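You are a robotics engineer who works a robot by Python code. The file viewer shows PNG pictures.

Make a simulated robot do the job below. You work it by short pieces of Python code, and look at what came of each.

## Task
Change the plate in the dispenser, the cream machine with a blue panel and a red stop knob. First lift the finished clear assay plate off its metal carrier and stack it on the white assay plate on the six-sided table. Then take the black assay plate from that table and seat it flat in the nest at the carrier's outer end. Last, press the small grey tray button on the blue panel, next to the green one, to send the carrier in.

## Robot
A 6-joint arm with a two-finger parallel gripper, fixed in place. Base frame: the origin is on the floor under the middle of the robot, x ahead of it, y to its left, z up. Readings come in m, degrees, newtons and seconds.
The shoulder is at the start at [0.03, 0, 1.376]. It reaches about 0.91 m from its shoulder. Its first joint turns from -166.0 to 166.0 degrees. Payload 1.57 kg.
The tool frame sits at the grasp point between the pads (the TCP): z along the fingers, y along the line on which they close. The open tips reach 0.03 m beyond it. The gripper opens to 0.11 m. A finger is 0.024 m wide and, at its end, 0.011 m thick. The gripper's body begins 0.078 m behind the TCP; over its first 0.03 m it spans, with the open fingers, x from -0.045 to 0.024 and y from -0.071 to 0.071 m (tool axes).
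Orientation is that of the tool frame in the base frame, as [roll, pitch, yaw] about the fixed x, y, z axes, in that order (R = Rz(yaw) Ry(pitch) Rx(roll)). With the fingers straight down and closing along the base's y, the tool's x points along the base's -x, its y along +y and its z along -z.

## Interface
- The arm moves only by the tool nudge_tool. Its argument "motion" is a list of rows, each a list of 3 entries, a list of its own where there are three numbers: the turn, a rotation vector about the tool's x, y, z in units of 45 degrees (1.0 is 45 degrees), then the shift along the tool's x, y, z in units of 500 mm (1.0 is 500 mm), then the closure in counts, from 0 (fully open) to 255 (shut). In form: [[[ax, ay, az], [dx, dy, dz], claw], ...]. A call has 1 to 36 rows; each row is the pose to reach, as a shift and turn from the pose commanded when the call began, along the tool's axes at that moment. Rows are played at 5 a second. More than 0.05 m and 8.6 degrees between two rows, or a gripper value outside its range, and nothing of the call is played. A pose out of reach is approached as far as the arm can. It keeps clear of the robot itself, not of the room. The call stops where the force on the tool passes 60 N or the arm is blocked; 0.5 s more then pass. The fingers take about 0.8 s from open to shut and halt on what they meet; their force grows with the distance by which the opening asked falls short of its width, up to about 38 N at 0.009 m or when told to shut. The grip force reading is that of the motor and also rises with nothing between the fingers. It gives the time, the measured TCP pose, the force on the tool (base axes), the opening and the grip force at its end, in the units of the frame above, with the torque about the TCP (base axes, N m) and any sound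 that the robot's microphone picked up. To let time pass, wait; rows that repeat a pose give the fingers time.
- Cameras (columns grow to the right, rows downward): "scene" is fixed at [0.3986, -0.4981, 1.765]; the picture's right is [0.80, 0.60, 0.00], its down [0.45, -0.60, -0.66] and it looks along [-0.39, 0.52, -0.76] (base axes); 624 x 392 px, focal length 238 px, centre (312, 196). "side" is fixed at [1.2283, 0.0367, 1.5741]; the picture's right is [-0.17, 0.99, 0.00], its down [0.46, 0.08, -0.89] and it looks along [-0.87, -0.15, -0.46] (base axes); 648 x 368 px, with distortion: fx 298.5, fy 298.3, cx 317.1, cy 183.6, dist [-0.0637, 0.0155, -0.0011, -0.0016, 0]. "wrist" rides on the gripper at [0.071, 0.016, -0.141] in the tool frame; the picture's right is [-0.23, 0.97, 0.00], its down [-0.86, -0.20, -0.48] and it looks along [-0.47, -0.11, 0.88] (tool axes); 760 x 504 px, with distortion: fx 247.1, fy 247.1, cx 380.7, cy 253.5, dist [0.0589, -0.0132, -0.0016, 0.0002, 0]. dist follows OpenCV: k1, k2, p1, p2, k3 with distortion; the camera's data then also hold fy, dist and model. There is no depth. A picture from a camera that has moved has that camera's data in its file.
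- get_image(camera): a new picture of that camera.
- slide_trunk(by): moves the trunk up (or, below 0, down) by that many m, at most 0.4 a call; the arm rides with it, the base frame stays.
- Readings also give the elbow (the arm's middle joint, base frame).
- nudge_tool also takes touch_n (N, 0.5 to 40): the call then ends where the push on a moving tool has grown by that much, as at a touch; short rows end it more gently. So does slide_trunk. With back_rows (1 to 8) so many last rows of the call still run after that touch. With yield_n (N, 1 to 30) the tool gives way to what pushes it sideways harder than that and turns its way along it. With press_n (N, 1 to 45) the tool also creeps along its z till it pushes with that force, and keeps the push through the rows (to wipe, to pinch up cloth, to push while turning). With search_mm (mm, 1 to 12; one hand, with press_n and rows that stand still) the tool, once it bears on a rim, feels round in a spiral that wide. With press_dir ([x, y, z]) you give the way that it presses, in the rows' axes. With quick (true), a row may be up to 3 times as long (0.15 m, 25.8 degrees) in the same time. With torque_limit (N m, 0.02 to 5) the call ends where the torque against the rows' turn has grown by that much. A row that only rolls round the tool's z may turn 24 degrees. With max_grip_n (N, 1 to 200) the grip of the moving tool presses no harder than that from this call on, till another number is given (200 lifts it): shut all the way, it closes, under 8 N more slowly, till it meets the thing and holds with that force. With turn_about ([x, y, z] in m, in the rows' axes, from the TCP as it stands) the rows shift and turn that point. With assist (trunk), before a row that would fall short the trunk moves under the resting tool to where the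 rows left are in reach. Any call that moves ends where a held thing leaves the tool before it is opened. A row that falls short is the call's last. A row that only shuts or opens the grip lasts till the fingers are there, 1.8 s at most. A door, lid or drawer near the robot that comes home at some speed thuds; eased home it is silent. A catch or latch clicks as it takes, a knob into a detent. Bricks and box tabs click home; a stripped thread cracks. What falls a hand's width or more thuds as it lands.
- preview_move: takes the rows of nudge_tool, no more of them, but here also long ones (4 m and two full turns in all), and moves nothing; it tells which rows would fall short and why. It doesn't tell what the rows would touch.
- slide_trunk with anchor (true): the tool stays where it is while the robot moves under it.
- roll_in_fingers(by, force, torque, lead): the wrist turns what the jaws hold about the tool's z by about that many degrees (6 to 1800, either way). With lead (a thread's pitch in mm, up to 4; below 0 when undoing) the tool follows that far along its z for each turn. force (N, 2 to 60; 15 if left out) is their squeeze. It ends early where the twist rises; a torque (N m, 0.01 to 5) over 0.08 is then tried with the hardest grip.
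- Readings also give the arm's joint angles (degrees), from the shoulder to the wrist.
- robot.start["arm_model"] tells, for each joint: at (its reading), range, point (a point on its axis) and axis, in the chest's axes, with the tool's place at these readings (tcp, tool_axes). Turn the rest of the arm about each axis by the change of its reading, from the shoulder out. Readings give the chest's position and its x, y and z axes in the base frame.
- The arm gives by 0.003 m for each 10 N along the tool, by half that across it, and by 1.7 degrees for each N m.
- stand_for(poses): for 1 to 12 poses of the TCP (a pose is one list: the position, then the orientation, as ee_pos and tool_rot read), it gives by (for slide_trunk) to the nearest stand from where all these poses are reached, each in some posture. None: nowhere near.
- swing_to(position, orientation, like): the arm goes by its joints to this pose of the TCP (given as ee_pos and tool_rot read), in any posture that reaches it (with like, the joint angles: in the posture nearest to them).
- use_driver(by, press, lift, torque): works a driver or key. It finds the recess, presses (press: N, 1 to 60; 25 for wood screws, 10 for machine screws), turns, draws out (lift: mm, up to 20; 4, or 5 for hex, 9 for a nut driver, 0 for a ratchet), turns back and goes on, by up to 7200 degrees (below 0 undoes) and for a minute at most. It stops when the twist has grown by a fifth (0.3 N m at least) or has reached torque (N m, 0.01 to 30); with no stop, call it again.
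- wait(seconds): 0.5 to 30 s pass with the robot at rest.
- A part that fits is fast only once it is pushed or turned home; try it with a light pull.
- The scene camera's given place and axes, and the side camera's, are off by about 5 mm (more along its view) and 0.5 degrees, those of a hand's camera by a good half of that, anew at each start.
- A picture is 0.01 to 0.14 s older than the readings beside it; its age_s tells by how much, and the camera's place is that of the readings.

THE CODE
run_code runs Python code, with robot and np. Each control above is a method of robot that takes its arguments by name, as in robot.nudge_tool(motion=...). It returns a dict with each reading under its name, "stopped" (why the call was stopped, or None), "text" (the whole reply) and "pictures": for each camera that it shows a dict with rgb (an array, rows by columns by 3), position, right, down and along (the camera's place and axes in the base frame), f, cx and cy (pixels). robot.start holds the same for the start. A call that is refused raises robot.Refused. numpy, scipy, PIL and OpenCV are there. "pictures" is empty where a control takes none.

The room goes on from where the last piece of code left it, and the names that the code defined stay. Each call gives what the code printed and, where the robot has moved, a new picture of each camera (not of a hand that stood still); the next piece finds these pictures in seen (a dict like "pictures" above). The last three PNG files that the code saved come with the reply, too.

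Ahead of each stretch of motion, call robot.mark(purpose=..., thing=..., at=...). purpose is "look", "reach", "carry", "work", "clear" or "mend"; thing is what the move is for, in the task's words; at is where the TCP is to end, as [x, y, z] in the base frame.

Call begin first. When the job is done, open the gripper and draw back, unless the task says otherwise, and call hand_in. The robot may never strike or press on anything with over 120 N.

Request:
begin()

```text
The code runs in /workdir/runs/start0.
clock: 0.0
ee_pos: [0.1217, -0.3013, 1.5351]
tool_rot: [-179.9, 0.0, 179.9]
contact_force: [-0.5, -0.2, 0.7]
wrist_torque: [-0.03, 0.03, -0.05]
finger_gap: 0.1101
gripper_force: 0.0
joint angles: [73.0, -5.9, 0.0, 92.1, -38.0, 114.8, -111.0]
elbow: [0.0306, 0.0014, 1.7191]
trunk travel left (down, up): [-0.369, 0.221]
chest position: [0.0005, -0.0005, 1.3753]
chest axes: [[1.0, 0.0, 0.0], [0.0, 1.0, 0.0], [0.0, 0.0, 1.0]]
at 0 s; pictures: scene, wrist, side
```

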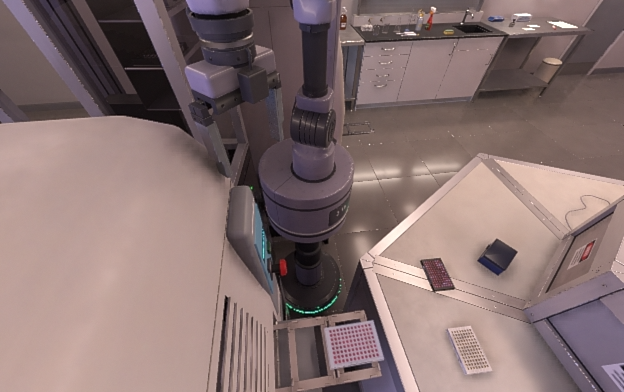

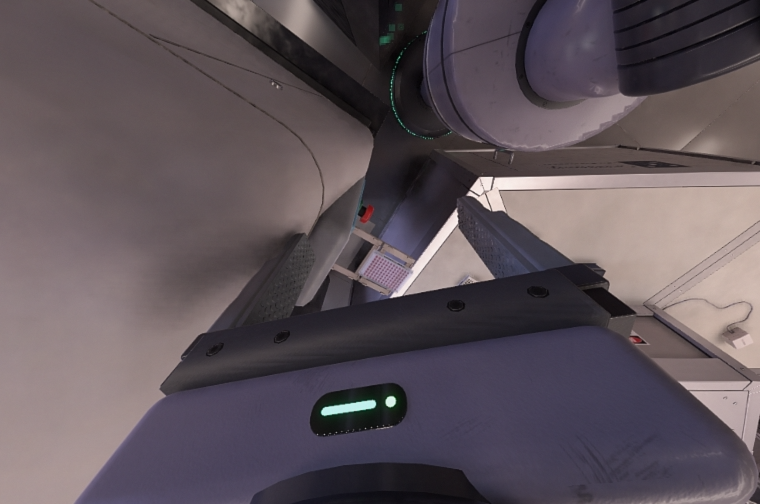

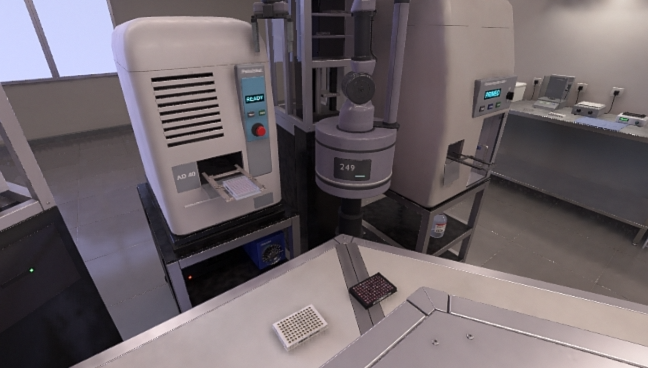

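```python
import cv2, json
from PIL import Image
S=robot.start
print({k:v for k,v in S.items() if k not in('pictures',)})
for c,p in S['pictures'].items():
    print(c,{k:(v if k!='rgb' else v.shape) for k,v in p.items()})
def crop(p,box,sc,name,grid=True):
    im=p['rgb'] if isinstance(p,dict) else p
    x0,y0,x1,y1=box
    a=np.array(im)[y0:y1,x0:x1]
    a=cv2.resize(a,None,fx=sc,fy=sc,interpolation=cv2.INTER_CUBIC)
    a=np.ascontiguousarray(a)
    if grid:
        st=10 if sc>=6 else 20 if sc>=3 else 50
        for x in range((x0//st+1)*st,x1,st):
            X=int((x-x0+.5)*sc); cv2.line(a,(X,0),(X,6),(255,255,0),1); cv2.putText(a,str(x),(X-12,18),0,.35,(255,255,0),1)
        for y in range((y0//st+1)*st,y1,st):
            Y=int((y-y0+.5)*sc); cv2.line(a,(0,Y),(6,Y),(255,255,0),1); cv2.putText(a,str(y),(8,Y+4),0,.35,(255,255,0),1)
    Image.fromarray(a).save(name)
    return a
P0=S['pictures']
crop(P0['scene'],(260,290,410,392),8,'a.png')
crop(P0['scene'],(400,240,530,392),7,'b.png')
crop(P0['side'],(170,55,300,220),7,'c.png')
```

```text
{'stopped': None, 'text': 'clock: 0.0\nee_pos: [0.1217, -0.3013, 1.5351]\ntool_rot: [-179.9, 0.0, 179.9]\ncontact_force: [-0.5, -0.2, 0.7]\nwrist_torque: [-0.03, 0.03, -0.05]\nfinger_gap: 0.1101\ngripper_force: 0.0\njoint angles: [73.0, -5.9, 0.0, 92.1, -38.0, 114.8, -111.0]\nelbow: [0.0306, 0.0014, 1.7191]\ntrunk travel left (down, up): [-0.369, 0.221]\nchest position: [0.0005, -0.0005, 1.3753]\nchest axes: [[1.0, 0.0, 0.0], [0.0, 1.0, 0.0], [0.0, 0.0, 1.0]]', 'clock': 0.0, 'ee_pos': [0.1217, -0.3013, 1.5351], 'tool_rot': [-179.9, 0.0, 179.9], 'contact_force': [-0.5, -0.2, 0.7], 'wrist_torque': [-0.03, 0.03, -0.05], 'finger_gap': 0.1101, 'gripper_force': 0.0, 'joint angles': [73.0, -5.9, 0.0, 92.1, -38.0, 114.8, -111.0], 'elbow':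 [0.0306, 0.0014, 1.7191], 'trunk travel left (down, up)': [-0.369, 0.221], 'chest position': [0.0005, -0.0005, 1.3753], 'chest axes': [[1.0, 0.0, 0.0], [0.0, 1.0, 0.0], [0.0, 0.0, 1.0]], 'arm_model': {'at': [73.0, -5.86, 0.0, 92.13, -38.02, 114.78, -110.95], 'range': [[-164.0, 164.0], [-84.0, 118.0], [0.0, 0.0], [2.0, 147.0], [-164.0, 164.0], [-164.0, 164.0], [-172.0, 172.0]], 'point': [[0.03, 0.0, -0.1619], [0.03, 0.0, 0.0], [0.0269, 0.0101, 0.1024], [0.0304, -0.0012, 0.3451], [0.0592, -0.0957, 0.3882], [0.1221, -0.3012, 0.4022], [0.1221, -0.3013, 0.3322]], 'axis': [[0.0, 0.0, -1.0], [0.9563, 0.2924, 0.0], [0.0, 0.0, 0.0], [0.9563, 0.2924, 0.0], [0.2917, -0.9543, 0.0651], [0.8085, -0.3111, -0.4996], [0.0003, -0.0009, -1.0]], 'slides': [False, False, False, False, False, False, False], 'tcp': [0.1222, -0.3015, 0.1592], 'tool_axes': [[-1.0, 0.0012, -0.0003], [0.0012, 1.0, -0.0009], [0.0003, -0.0009, -1.0]]}}
scene {'position': array([ 0.3986, -0.4981,  1.765 ]), 'right': array([0.7984, 0.6022, 0.    ]), 'down': array([ 0.4547, -0.6029, -0.6555]), 'along': array([-0.3947,  0.5234, -0.7552]), 'f': 237.7, 'cx': 312.0, 'cy': 196.0, 'age_s': 0.04, 'rgb': (392, 624, 3)}
wrist {'position': array([ 0.0508, -0.2842,  1.6759]), 'right': array([0.2288, 0.9735, 0.    ]), 'down': array([ 0.8546, -0.2008,  0.4789]), 'along': array([ 0.4661, -0.1096, -0.8778]), 'f': 247.1, 'cx': 380.7, 'cy': 253.5, 'fy': 247.1, 'dist': array([ 0.0589, -0.0132, -0.0016,  0.0002,  0.    ]), 'model': 'radial', 'age_s': 0.029, 'rgb': (504, 760, 3)}
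side {'position': array([1.2283, 0.0367, 1.5741]), 'right': array([-0.1665,  0.986 ,  0.    ]), 'down': array([ 0.4569,  0.0772, -0.8861]), 'along': array([-0.8738, -0.1476, -0.4634]), 'f': 298.5, 'cx': 317.1, 'cy': 183.6, 'fy': 298.3, 'dist': array([-0.0637,  0.0155, -0.0011, -0.0016,  0.    ]), 'model': 'radial', 'age_s': 0.076, 'rgb': (368, 648, 3)}
at 0 s; pictures: a.png, b.png, c.png
```

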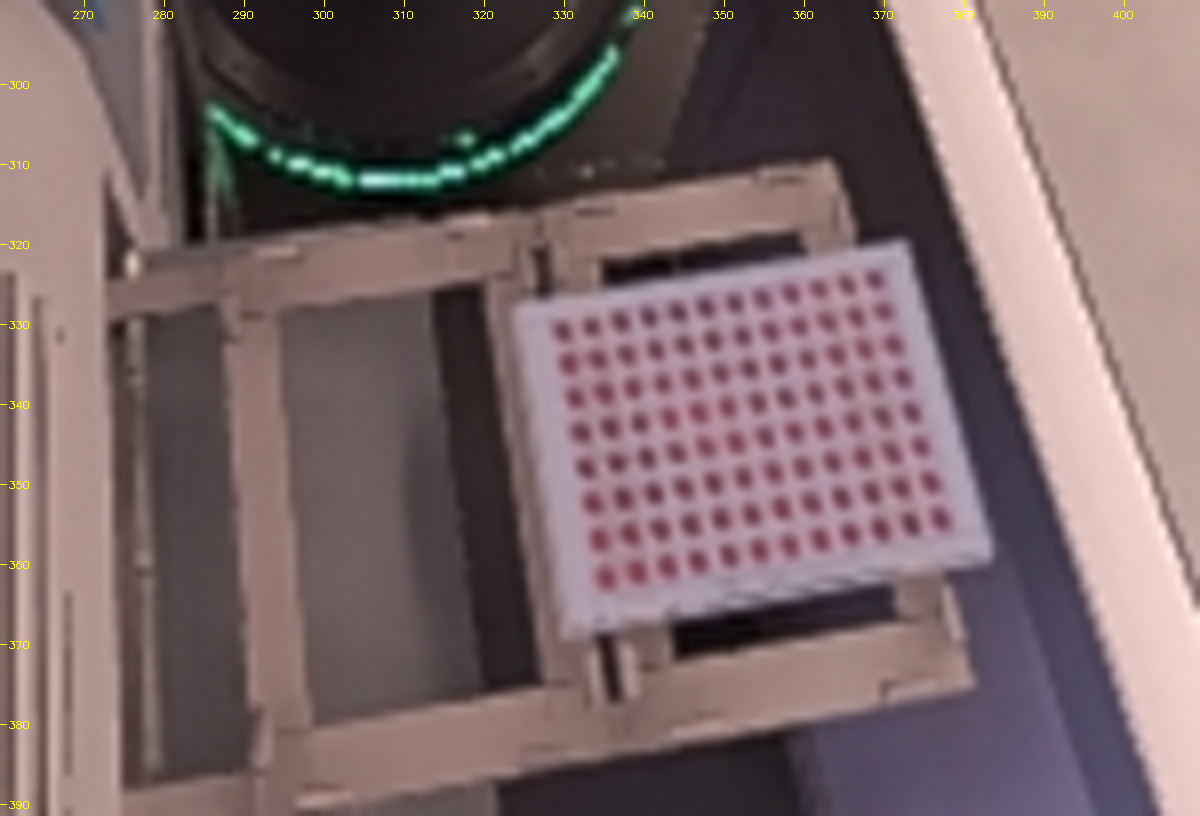

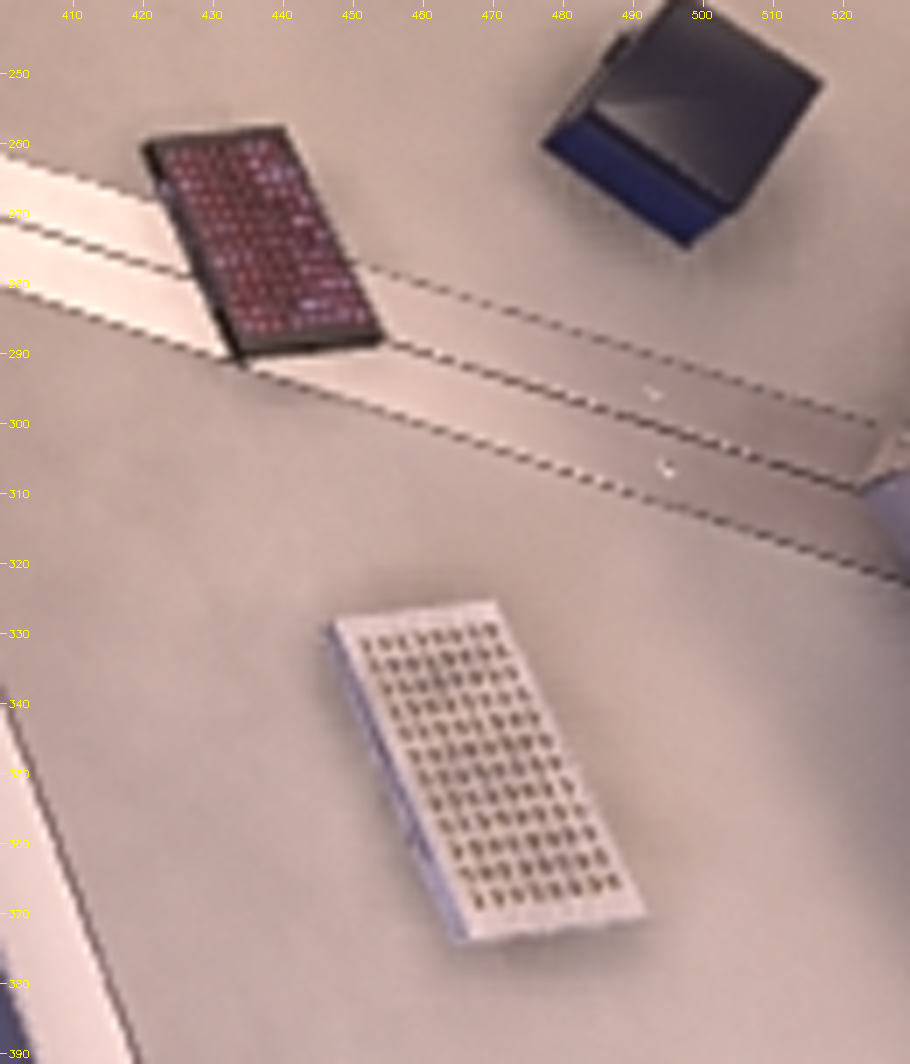

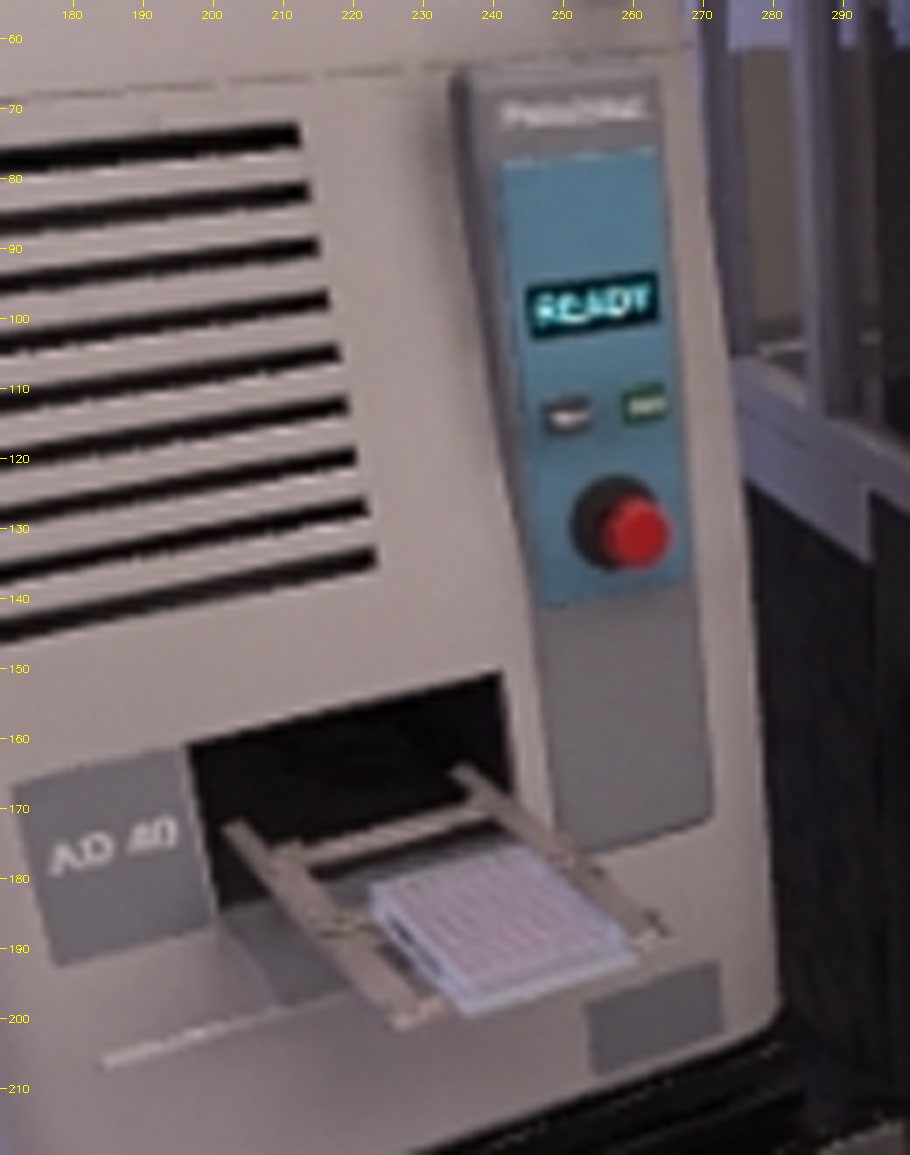

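```python
crop(P0['side'],(260,260,410,360),8,'a.png')
crop(P0['wrist'],(320,190,440,310),8,'b.png')
crop(P0['side'],(195,150,280,210),12,'c.png')
```

```text
at 0 s; pictures: a.png, b.png, c.png
```

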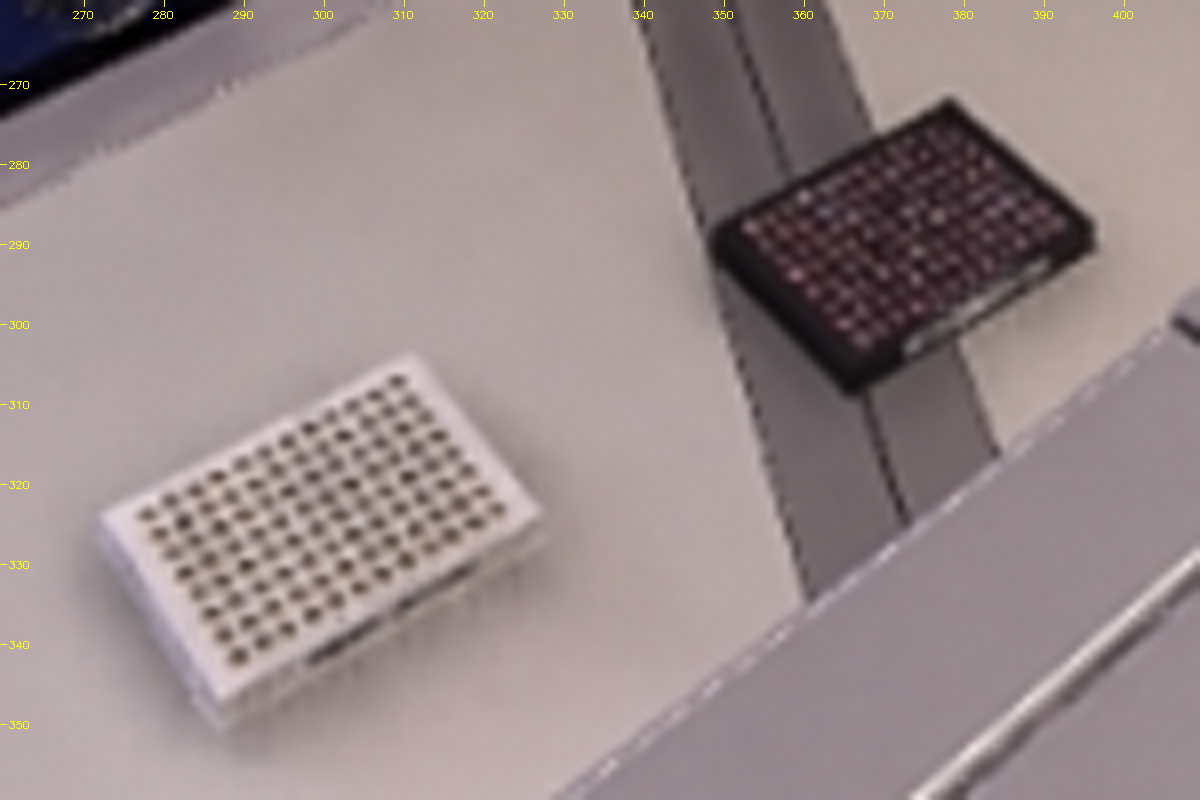

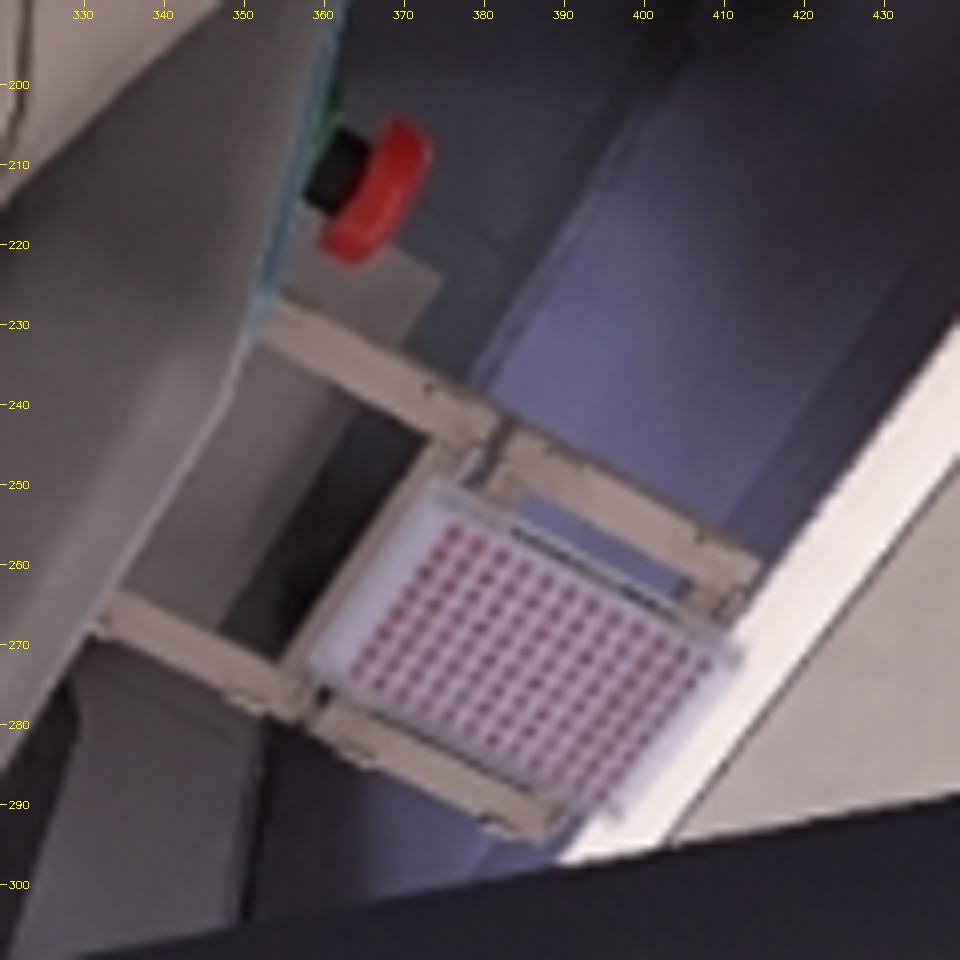

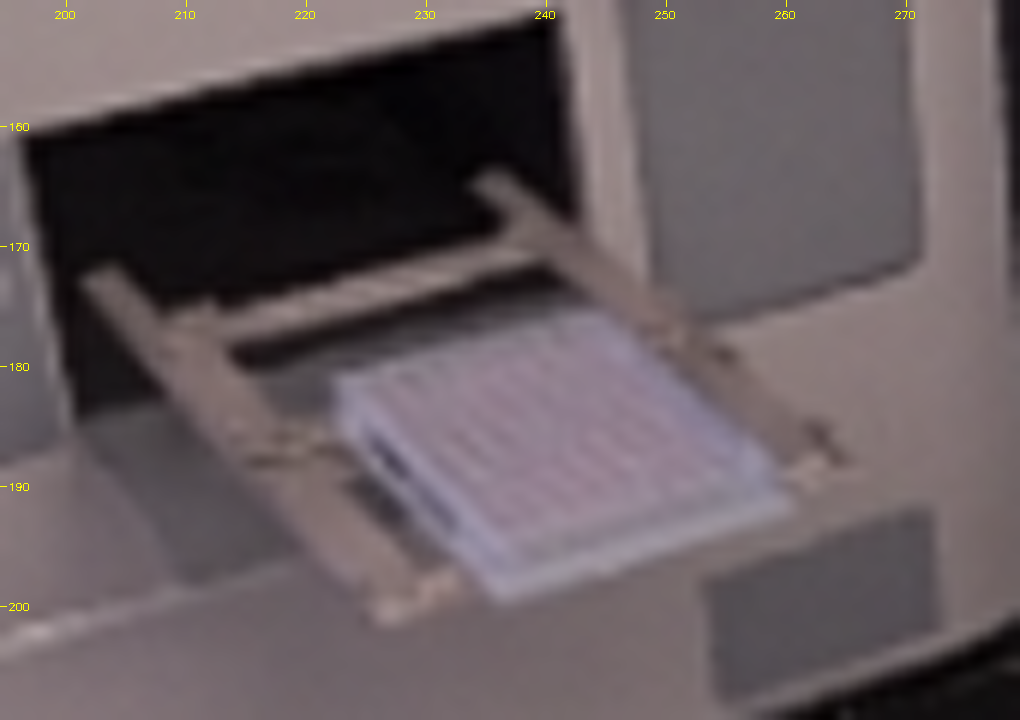

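```python
from scipy.spatial.transform import Rotation as Rot
from scipy.optimize import least_squares
np.set_printoptions(precision=4,suppress=True,linewidth=160)
def KD(p):
    return np.array([[p['f'],0,p['cx']],[0,p.get('fy',p['f']),p['cy']],[0,0,1.]]), np.array(p.get('dist',np.zeros(5)),float)
def CR(p):
    M=np.array([p['right'],p['down'],p['along']],float).T
    u,s,vt=np.linalg.svd(M); return u@vt
def ray(p,uv):
    K,D=KD(p)
    n=cv2.undistortPointsIter(np.array([[uv]],float),K,D,None,None,(3,100,1e-10))[0,0]
    d=CR(p)@np.array([n[0],n[1],1]); return np.array(p['position'],float),d/np.linalg.norm(d)
def proj(p,X):
    K,D=KD(p); X=np.atleast_2d(X).astype(float)
    c=(X-p['position'])@CR(p)
    return cv2.projectPoints(c,np.zeros(3),np.zeros(3),K,D)[0][:,0]
def tri(*obs):
    A=np.zeros((3,3));b=np.zeros(3)
    for p,uv in obs:
        o,d=ray(p,uv);M=np.eye(3)-np.outer(d,d);A+=M;b+=M@o
    X=np.linalg.solve(A,b)
    return X,[np.round(proj(p,X)[0]-uv,1) for p,uv in obs]
def onz(p,uv,z):
    o,d=ray(p,uv);return o+d*(z-o[2])/d[2]
sc,sd,wr=P0['scene'],P0['side'],P0['wrist']
print('clear')
for a,b,c in [((324,327.5),(244.5,175.5),(373.5,250.5)),((373,319.5),(258.5,188.5),(412,271)),((383.5,357),(236,196.5),None),((329.5,367),(222.5,181),(358,272.5))]:
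    print(tri((sc,a),(sd,b)), tri((sc,a),(wr,c)) if c else '')
print('clear wells')
for a,c in [((329.8,330.7),(376,256)),((369,324.5),(407,272.3)),((335.2,361.6),(364.8,273.2))]:
    print(tri((sc,a),(wr,c)))
print('white')
for a,b in [((447.3,327.8),(310.5,303.5)),((470.2,325.2),(327.3,323.3)),((492,370.3),(287,347)),((467,373.7),(272,323.7))]:
    print(tri((sc,a),(sd,b)))
print('black')
for a,b in [((420.5,259.5),(378,271.5)),((440,257.5),(396.5,287.5)),((454.7,287.5),(366,305.5)),((433.7,289.7),(348.3,288.3))]:
    print(tri((sc,a),(sd,b)))
print('carrier')
for a,b,c in [((363.5,309.5),(265.5,188),(414.5,259)),((381.3,375),(226.5,201),(388,294.5))]:
    print(tri((sc,a),(sd,b)),tri((sc,a),(wr,c)))
print('knob',tri((sc,(284,267)),(sd,(260.5,130.5))),tri((wr,(368,214)),(sd,(260.5,130.5))))
crop(sc,(215,175,305,305),8,'a.png')
```

```text
clear
(array([ 0.3396, -0.3713,  1.1132]), [array([-0.1,  0.9]), array([ 0.5, -0.2])]) (array([ 0.3381, -0.3701,  1.1115]), [array([-0.3,  0.1]), array([0.3, 0.1])])
(array([ 0.4279, -0.286 ,  1.1171]), [array([-0. ,  1.7]), array([ 1.1, -0.5])]) (array([ 0.4252, -0.2825,  1.1098]), [array([-0.9,  0.5]), array([0.9, 0.4])])
(array([ 0.4836, -0.3401,  1.1133]), [array([0.1, 1.7]), array([ 1.1, -0.3])]) 
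(array([ 0.3948, -0.4285,  1.1142]), [array([-0. ,  0.9]), array([ 0.5, -0.1])]) (array([ 0.3936, -0.4274,  1.1122]), [array([-0.3,  0.1]), array([0.2, 0.1])])
clear wells
(array([ 0.3538, -0.3675,  1.1142]), [array([-0.2,  0.1]), array([0.2, 0.1])])
(array([ 0.4233, -0.2978,  1.1125]), [array([-0.3,  0.2]), array([0.3, 0.1])])
(array([ 0.3988, -0.4106,  1.1132]), [array([ 0.1, -0.1]), array([-0.1, -0. ])])
white
(array([ 0.6472, -0.0782,  0.8768]), [array([0.1, 0.8]), array([ 0.8, -0.4])])
(array([ 0.7057, -0.0226,  0.8768]), [array([0. , 0.4]), array([ 0.4, -0.2])])
(array([ 0.7899, -0.1122,  0.8756]), [array([0.1, 0.3]), array([ 0.3, -0.1])])
(array([ 0.7316, -0.1677,  0.8769]), [array([0.2, 0.7]), array([ 0.6, -0.2])])
black
(array([0.4858, 0.1121, 0.8746]), [array([ 0. , -0.1]), array([-0.1,  0.1])])
(array([0.5458, 0.1682, 0.8742]), [array([ 0., -0.]), array([-0.,  0.])])
(array([0.6282, 0.0781, 0.8747]), [array([0. , 0.2]), array([ 0.2, -0.1])])
(array([0.5693, 0.0234, 0.8727]), [array([0. , 0.4]), array([ 0.4, -0.2])])
carrier
(array([ 0.3973, -0.2744,  1.1034]), [array([-0. ,  1.4]), array([ 0.9, -0.4])]) (array([ 0.3953, -0.2707,  1.0985]), [array([-0.3,  0.2]), array([0.4, 0.1])])
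(array([ 0.4956, -0.3695,  1.1006]), [array([0.1, 1.1]), array([ 0.6, -0.2])]) (array([ 0.4951, -0.3671,  1.0983]), [array([ 0.1, -0.1]), array([-0.1, -0. ])])
knob (array([ 0.2035, -0.3485,  1.2365]), [array([-0.1,  0.8]), array([ 0.4, -0.2])]) (array([ 0.1997, -0.3473,  1.2337]), [array([-1.9,  1.2]), array([1.1, 0.2])])
at 0 s; pictures: a.png
```

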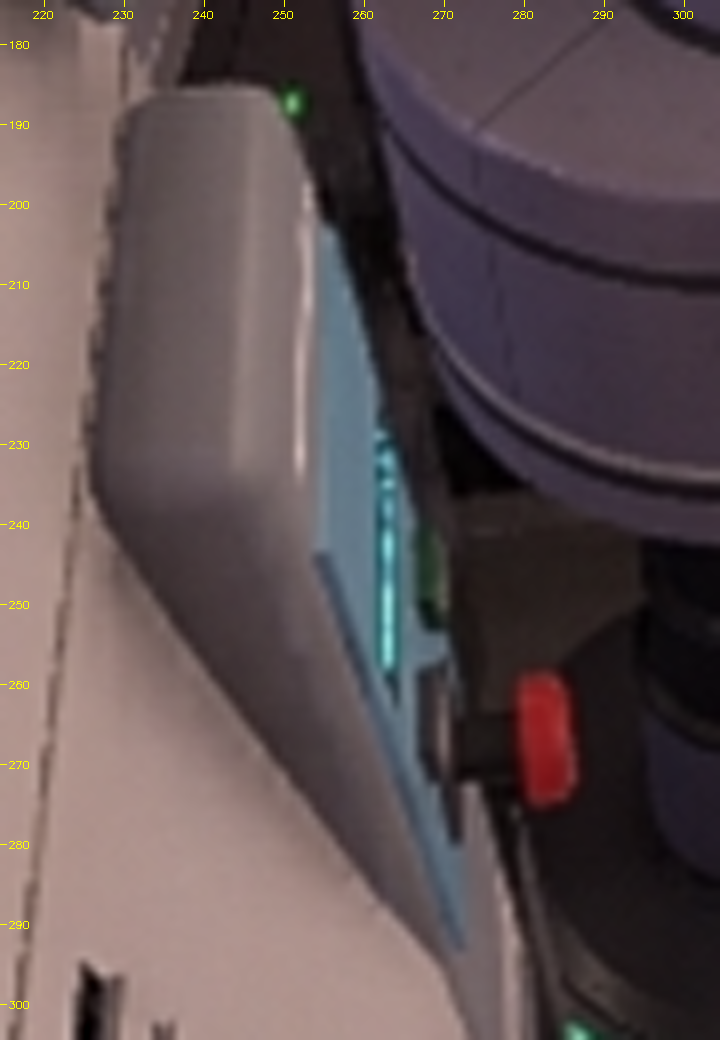

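```python
def uv(X,a=45):
    a=np.radians(a);return np.array([X[0]*np.cos(a)+X[1]*np.sin(a),-X[0]*np.sin(a)+X[1]*np.cos(a),X[2]])
def xy(U,a=45): return uv(U,-a)
for n,a,b in [('blue TL',(254.3,243.5),(241.3,77.5)),('blue TR',(255.5,203),(263,75.5)),('blue BL',(272.3,293),(247,141)),('grey',(270,265),(251,113.8)),('green',(269.3,247),(261.8,112.2)),('panel top L',(250,234),(238,65)),('panel top R',(249,187),(263,64)),('slot1 top right',(225,295),(212,72)),('knob',(285.5,267),(260.7,130.7))]:
    X,r=tri((sc,a),(sd,b));print(n,X,uv(X),r)
AM=S['arm_model']
q0=np.array(AM['at']);PT=np.array(AM['point']);AX=np.array(AM['axis']);RNG=np.array(AM['range'])
T0=np.array(AM['tcp']);R0=np.array(AM['tool_axes']).T
def fk(q,chest):
    R=np.eye(3);t=np.zeros(3);pts=[]
    for i in range(7):
        pts.append(R@PT[i]+t+chest)
        if i==2: continue
        Ri=Rot.from_rotvec(AX[i]/np.linalg.norm(AX[i])*np.radians(q[i]-q0[i])).as_matrix()
        t=t+R@(PT[i]-Ri@PT[i]);R=R@Ri
    return R@T0+t+chest,R@R0,np.array(pts)
idx=[0,1,3,4,5,6]
def ik(p,R,q,chest):
    q=np.array(q,float)
    def f(x):
        qq=q.copy();qq[idx]=x;P,RR,_=fk(qq,chest)
        return np.r_[P-p,0.3*Rot.from_matrix(RR@R.T).as_rotvec()]
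    r=least_squares(f,np.clip(q[idx],RNG[idx,0]+.01,RNG[idx,1]-.01),bounds=(RNG[idx,0],RNG[idx,1]),xtol=1e-12,gtol=1e-14);q[idx]=r.x
    return q,np.linalg.norm(r.fun)
def Rdown(yy):
    a=np.radians(yy);y=np.array([np.cos(a),np.sin(a),0]);z=np.array([0,0,-1.]);return np.array([np.cross(y,z),y,z]).T
chest=np.array(S['chest position'])
def chain(poses,q,chest,n=8):
    p0,Ra,_=fk(q,chest)
    for name,p,R in poses:
        rv=Rot.from_matrix(R@Ra.T).as_rotvec();em=0
        for s in np.linspace(0,1,n+1)[1:]:
            q,e=ik(p0+(np.array(p)-p0)*s,Rot.from_rotvec(rv*s).as_matrix()@Ra,q,chest);em=max(em,e)
        pts=fk(q,chest)[2]
        print(name,np.round(q,0),'err %.4f'%em,'elbow',uv(pts[3]),'wrist',uv(pts[5]))
        p0=np.array(p);Ra=R
    return q
for wy in (43.5,223.5):
    chain([('hover',(.41,-.355,1.23),Rdown(135)),('grip',(.41,-.355,1.13),Rdown(135)),('over white',(.718,-.095,1.0),Rdown(wy)),('white',(.718,-.095,.91),Rdown(wy)),('black',(.557,.095,.895),Rdown(wy)),('nest',(.41,-.355,1.13),Rdown(wy))],q0,chest)
```

```text
blue TL [ 0.2088 -0.4008  1.4259] [-0.1357 -0.431   1.4259] [array([-0.1,  0.6]), array([ 0.2, -0.1])]
blue TR [ 0.1503 -0.3414  1.4263] [-0.1352 -0.3477  1.4263] [array([-0.2,  1. ]), array([ 0.4, -0.3])]
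blue BL [ 0.2095 -0.4024  1.1948] [-0.1364 -0.4327  1.1948] [array([-0.3,  1.5]), array([ 0.8, -0.3])]
grey [ 0.2003 -0.3804  1.2975] [-0.1274 -0.4106  1.2975] [array([-0.2,  1.1]), array([ 0.5, -0.3])]
green [ 0.1693 -0.3502  1.2967] [-0.1279 -0.3674  1.2967] [array([-0.1,  0.8]), array([ 0.4, -0.2])]
panel top L [ 0.2156 -0.4053  1.4676] [-0.1341 -0.4391  1.4676] [array([-0.1,  0.4]), array([ 0.2, -0.1])]
panel top R [ 0.1437 -0.3408  1.4649] [-0.1394 -0.3426  1.4649] [array([-0.2,  0.9]), array([ 0.3, -0.3])]
slot1 top right [ 0.2475 -0.4848  1.4487] [-0.1678 -0.5178  1.4487] [array([-0.7,  2.6]), array([ 0.9, -0.3])]
knob [ 0.2065 -0.3465  1.2368] [-0.099  -0.3911  1.2368] [array([-0.1,  0.9]), array([ 0.5, -0.3])]
hover [  43.   38.    0.   87.  -18.   64. -106.] err 0.0000 elbow [ 0.0294 -0.2605  1.6245] wrist [ 0.0389 -0.5409  1.473 ]
grip [  43.   47.    0.   90.  -13.   50. -101.] err 0.0000 elbow [ 0.0307 -0.2991  1.5807] wrist [ 0.0389 -0.5409  1.373 ]
over white [  8.  95.   0.  13. -23.  81.  16.] err 0.0333 elbow [ 0.2259 -0.2917  1.3089] wrist [ 0.415  -0.541   1.2475]
white [  8. 102.   0.  13. -19.  69.  20.] err 0.0516 elbow [ 0.219  -0.2827  1.2659] wrist [ 0.4018 -0.5237  1.1649]
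black [-10.  81.   0.  69.  -9.  35.  48.] err 0.0347 elbow [ 0.3045 -0.2181  1.3937] wrist [ 0.4611 -0.3266  1.138 ]
nest [ 43.  47.   0.  90. -13.  50. -10.] err 0.0000 elbow [ 0.0307 -0.2991  1.5807] wrist [ 0.039  -0.5408  1.373 ]
hover [  43.   38.    0.   87.  -18.   64. -106.] err 0.0000 elbow [ 0.0294 -0.2605  1.6245] wrist [ 0.0389 -0.5409  1.473 ]
grip [  43.   47.    0.   90.  -13.   50. -101.] err 0.0000 elbow [ 0.0307 -0.2991  1.5807] wrist [ 0.0389 -0.5409  1.373 ]
over white [   8.   95.    0.   13.  -23.   81. -164.] err 0.0333 elbow [ 0.2258 -0.2918  1.3089] wrist [ 0.4149 -0.5411  1.2475]
white [   8.  102.    0.   13.  -19.   69. -160.] err 0.0516 elbow [ 0.219  -0.2827  1.2659] wrist [ 0.4017 -0.5237  1.1649]
black [ -10.   81.    0.   69.   -9.   35. -132.] err 0.0347 elbow [ 0.3045 -0.2182  1.3938] wrist [ 0.461  -0.3267  1.138 ]
nest [  39.   46.    0.   96.  -21.   42. -172.] err 0.0419 elbow [ 0.049  -0.291   1.5896] wrist [ 0.0722 -0.5162  1.365 ]
at 0 s; pictures: none, as the robot has not moved
```

```python
def Rlean(yy,th):  # wrist leans toward tool +x (camera side) by th degrees
    return Rdown(yy)@Rot.from_euler('y',-th,degrees=True).as_matrix()
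print(Rlean(-45,18))
def rpy(R): return Rot.from_matrix(R).as_euler('xyz',degrees=True)
def Rof(r): return Rot.from_euler('xyz',r['tool_rot'],degrees=True).as_matrix()
for dz in (-.12,-.16,-.2):
    ch=chest+[0,0,dz];print(dz)
    q=chain([('out',xy((-.02,-.33,1.52)),Rdown(80)),('high',xy((.05,-.541,1.22-dz)),Rlean(-45,18))],q0,chest)
    q=chain([('grip',xy((.047,-.541,1.13)),Rlean(-45,18)),('up',xy((.047,-.541,1.18)),Rlean(-45,18)),('over white',(.713,-.089,1.0),Rlean(43,18)),('white',(.713,-.089,.91),Rlean(43,18)),('black',(.557,.095,.895),Rdown(43)),('nest',(.41,-.355,1.13),Rdown(45))],q,ch)
print(robot.stand_for(poses=[list(xy((.047,-.541,1.13)))+list(rpy(Rlean(-45,18))),[.713,-.089,.91]+list(rpy(Rlean(43,18))),[.557,.095,.895]+list(rpy(Rdown(43)))])['text'])
print('box corner',tri((sc,(526,311)),(sd,(407,299))),tri((sc,(533,322)),(sd,(407,299))),tri((sc,(526,311)),(sd,(421,287))))
print('table corner',tri((sc,(362,262)),(sd,(340,235))))
for a in [(526,311),(530,322),(575,391),(406,391),(362,262),(478,260),(498,274)]: print(a,onz(sc,a,.86),uv(onz(sc,a,.86)))
crop(sc,(440,190,624,392),5,'a.png');crop(sc,(170,0,370,180),5,'b.png');crop(sd,(100,0,330,130),5,'c.png')
```

```text
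[[ 0.6725  0.7071 -0.2185]
 [ 0.6725 -0.7071 -0.2185]
 [-0.309   0.     -0.9511]]
-0.12
out [ 53.  -7.   0.  96. -36. 111. -79.] err 0.0000 elbow [ 0.0219 -0.0167  1.7204] wrist [-0.02   -0.3299  1.763 ]
high [ 34.  33.   0.  76. -45.  89.  81.] err 0.0000 elbow [ 0.0642 -0.2363  1.6423] wrist [ 0.1251 -0.541   1.5711]
grip [ 34.  39.   0.  84. -40.  74.  91.] err 0.0000 elbow [ 0.0675 -0.2598  1.501 ] wrist [ 0.1221 -0.541   1.3611]
up [ 34.  35.   0.  80. -42.  82.  85.] err 0.0000 elbow [ 0.0646 -0.2451  1.5149] wrist [ 0.1221 -0.541   1.4111]
over white [  3.  69.   0.  48. -32.  59.  37.] err 0.0000 elbow [ 0.2443 -0.27    1.3433] wrist [ 0.4439 -0.492   1.2311]
white [  3.  80.   0.  42. -32.  54.  41.] err 0.0000 elbow [ 0.2515 -0.2779  1.2783] wrist [ 0.4439 -0.492   1.1411]
black [-10.  63.   0.  82. -11.  41.  47.] err 0.0000 elbow [ 0.2869 -0.2059  1.3763] wrist [ 0.4611 -0.3266  1.138 ]
nest [ 43.  36.   0.  86. -19.  68. -17.] err 0.0000 elbow [ 0.0292 -0.2536  1.511 ] wrist [ 0.039  -0.5408  1.373 ]
-0.16
out [ 53.  -7.   0.  96. -36. 111. -79.] err 0.0000 elbow [ 0.0219 -0.0167  1.7204] wrist [-0.02   -0.3299  1.763 ]
high [ 34.  32.   0.  71. -47.  97.  75.] err 0.0000 elbow [ 0.063  -0.2304  1.6472] wrist [ 0.1252 -0.541   1.6111]
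grip [ 34.  36.   0.  81. -42.  80.  86.] err 0.0000 elbow [ 0.0652 -0.2477  1.4725] wrist [ 0.1221 -0.541   1.3611]
up [ 34.  33.   0.  76. -45.  89.  80.] err 0.0000 elbow [ 0.0629 -0.236   1.4827] wrist [ 0.1221 -0.541   1.4111]
over white [  3.  65.   0.  48. -33.  63.  34.] err 0.0000 elbow [ 0.2401 -0.2653  1.3246] wrist [ 0.4439 -0.492   1.2311]
white [  3.  75.   0.  46. -32.  56.  39.] err 0.0000 elbow [ 0.249  -0.2752  1.2704] wrist [ 0.4439 -0.492   1.1411]
black [-10.  58.   0.  84. -11.  44.  46.] err 0.0000 elbow [ 0.2769 -0.199   1.3649] wrist [ 0.4611 -0.3266  1.138 ]
nest [ 43.  33.   0.  83. -21.  75. -19.] err 0.0000 elbow [ 0.0287 -0.2412  1.4816] wrist [ 0.039  -0.5409  1.373 ]
-0.2
out [ 53.  -7.   0.  96. -36. 111. -79.] err 0.0000 elbow [ 0.0219 -0.0167  1.7204] wrist [-0.02   -0.3299  1.763 ]
high [ 34.  32.   0.  65. -51. 106.  69.] err 0.0000 elbow [ 0.0626 -0.2284  1.6487] wrist [ 0.1252 -0.541   1.6511]
grip [ 34.  34.   0.  78. -44.  87.  82.] err 0.0000 elbow [ 0.0633 -0.238   1.4411] wrist [ 0.1221 -0.541   1.3611]
up [ 34.  32.   0.  71. -47.  97.  75.] err 0.0000 elbow [ 0.0617 -0.2301  1.4476] wrist [ 0.1222 -0.541   1.4111]
over white [  3.  62.   0.  47. -33.  68.  32.] err 0.0000 elbow [ 0.236  -0.2607  1.3016] wrist [ 0.4439 -0.492   1.2311]
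white [  3.  70.   0.  48. -32.  58.  37.] err 0.0000 elbow [ 0.2454 -0.2712  1.2573] wrist [ 0.4439 -0.492   1.1411]
black [-10.  53.   0.  85. -13.  48.  45.] err 0.0000 elbow [ 0.2656 -0.1912  1.3505] wrist [ 0.4611 -0.3266  1.138 ]
nest [ 43.  31.   0.  79. -24.  82. -22.] err 0.0000 elbow [ 0.0284 -0.2315  1.4494] wrist [ 0.039  -0.5409  1.373 ]
by: None
box corner (array([0.7695, 0.1047, 1.0272]), [array([  1.7, -20.5]), array([-24.6,  12.2])]) (array([0.7848, 0.0902, 1.0368]), [array([  2.3, -25.5]), array([-30.8,  14.2])]) (array([0.7629, 0.1138, 1.0483]), [array([  4.3, -26.7]), array([-33.4,  15.7])])
table corner (array([ 0.301 , -0.0321,  0.8645]), [array([ 0.1, -0.6]), array([-0.5,  0.3])])
(526, 311) [0.8578 0.155  0.86  ] [ 0.7161 -0.497   0.86  ]
(530, 322) [0.8734 0.1224 0.86  ] [ 0.7042 -0.5311  0.86  ]
(575, 391) [ 1.0018 -0.0116  0.86  ] [ 0.7001 -0.7166  0.86  ]
(406, 391) [ 0.6044 -0.3113  0.86  ] [ 0.2073 -0.6475  0.86  ]
(362, 262) [ 0.3015 -0.0321  0.86  ] [ 0.1906 -0.2359  0.86  ]
(478, 260) [0.6757 0.2611 0.86  ] [ 0.6624 -0.2932  0.86  ]
(498, 274) [0.7523 0.245  0.86  ] [ 0.7052 -0.3587  0.86  ]
at 0 s; pictures: scene, wrist, side, a.png, b.png, c.png
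```

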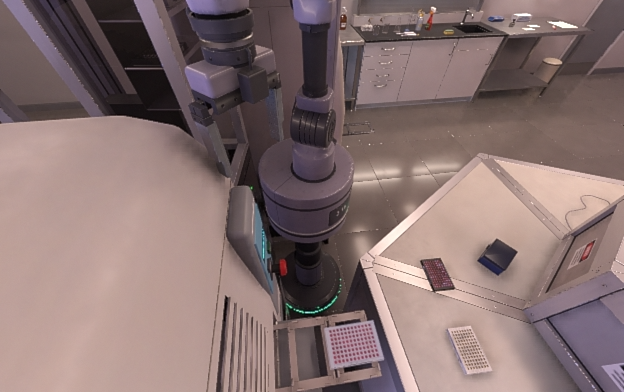

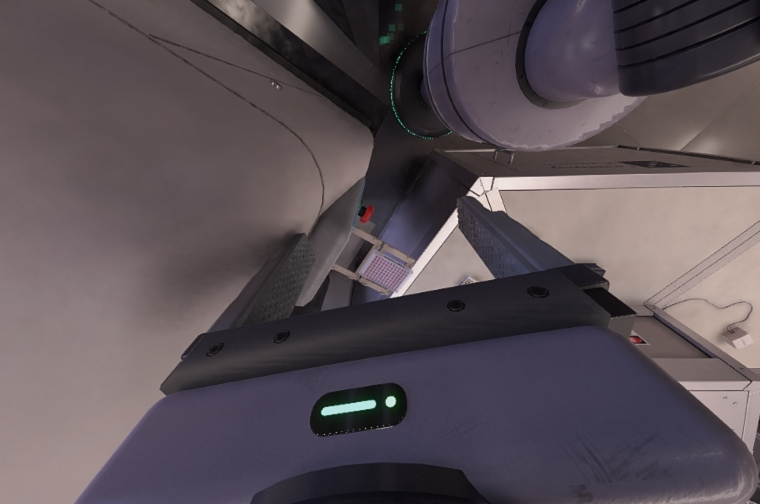

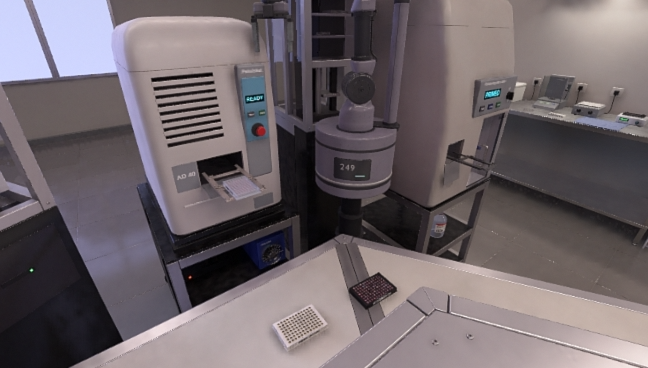

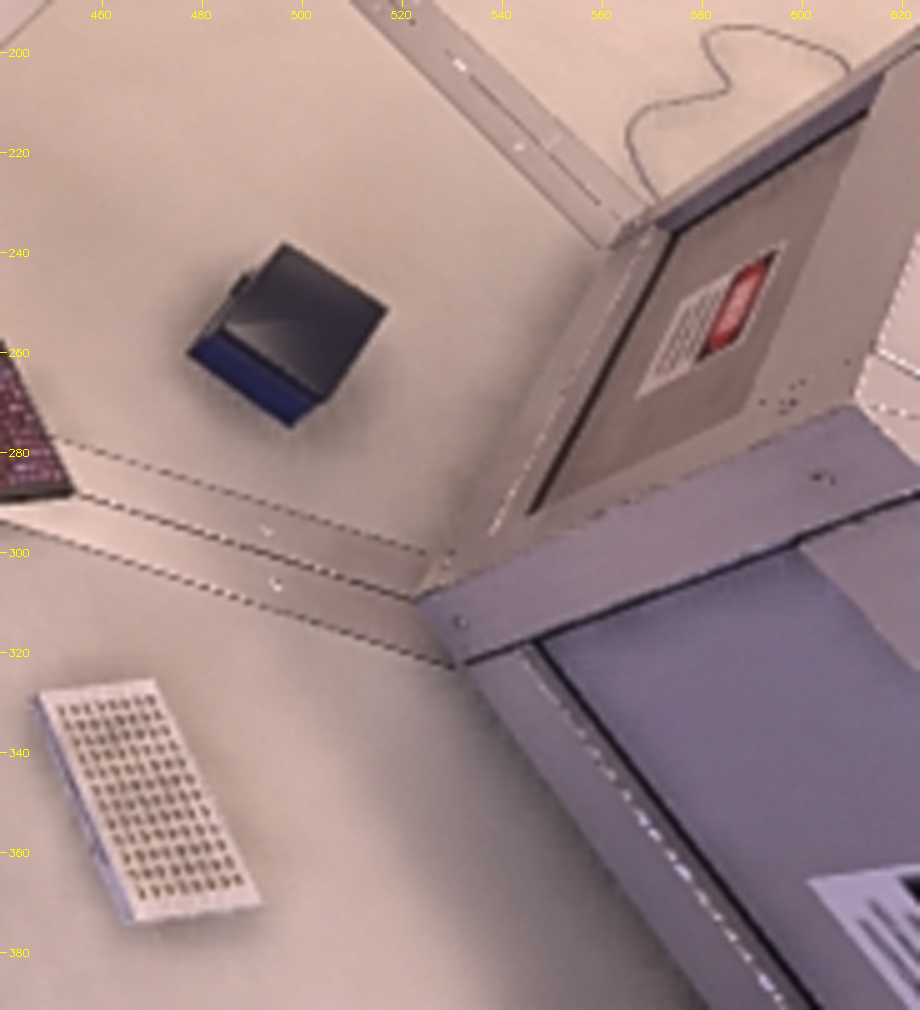

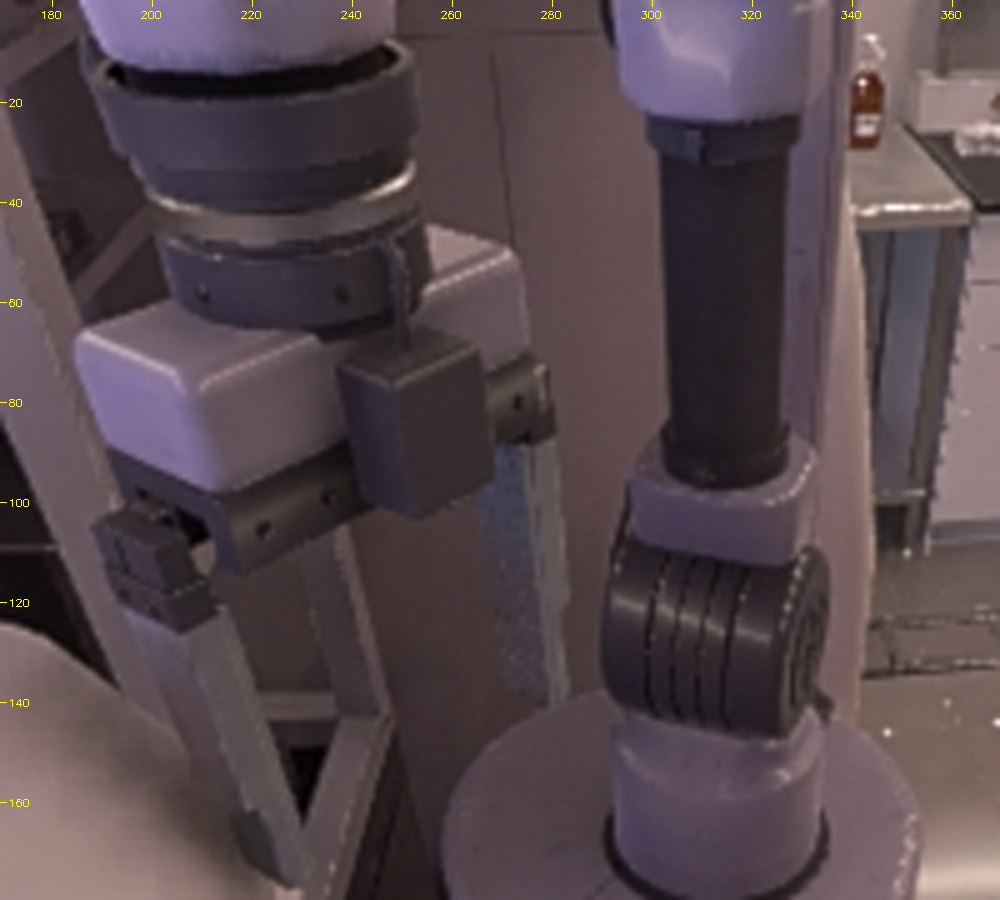

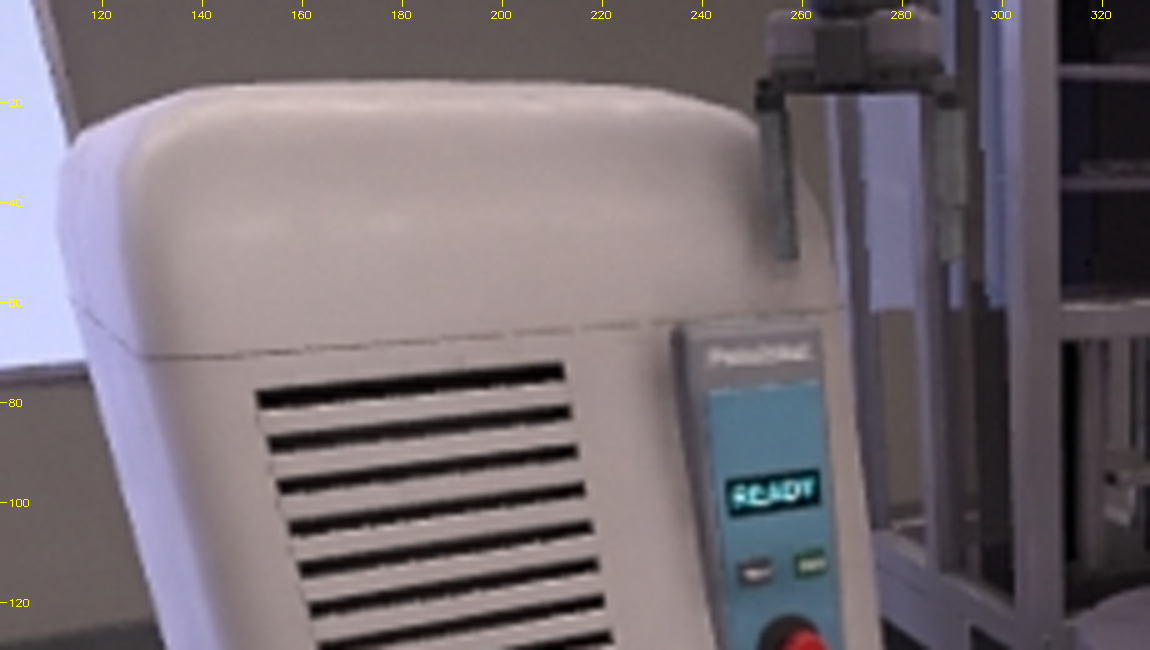

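```python
def pose(p,R): return [float(x) for x in p]+[float(x) for x in rpy(R)]
print('clear',robot.stand_for(poses=[pose(xy((.047,-.541,1.13)),Rlean(-45,18))])['text'])
print('black',robot.stand_for(poses=[pose([.557,.095,.895],Rdown(43))])['text'])
for th in (0,10,15,18,22,26,30,35,45):
    R=Rlean(43,th);p=np.array([.7186,-.095,.883])-0.03*R[:,2]
    Rc=Rlean(-45,th);pc=np.array([.41,-.355,1.105])-0.03*Rc[:,2]
    print('white',th,robot.stand_for(poses=[pose(p,R)])['text'],'| both',robot.stand_for(poses=[pose(p,R),pose(pc,Rc)])['text'])
```

```text
clear by: 0.0
black by: -0.2
white 0 by: None | both by: None
white 10 by: None | both by: None
white 15 by: None | both by: None
white 18 by: None | both by: None
white 22 by: -0.2 | both by: -0.2
white 26 by: -0.2 | both by: -0.1
white 30 by: -0.2 | both by: -0.1
white 35 by: -0.2 | both by: -0.1
white 45 by: -0.3 | both by: -0.2
at 0 s; pictures: scene, wrist, side
```

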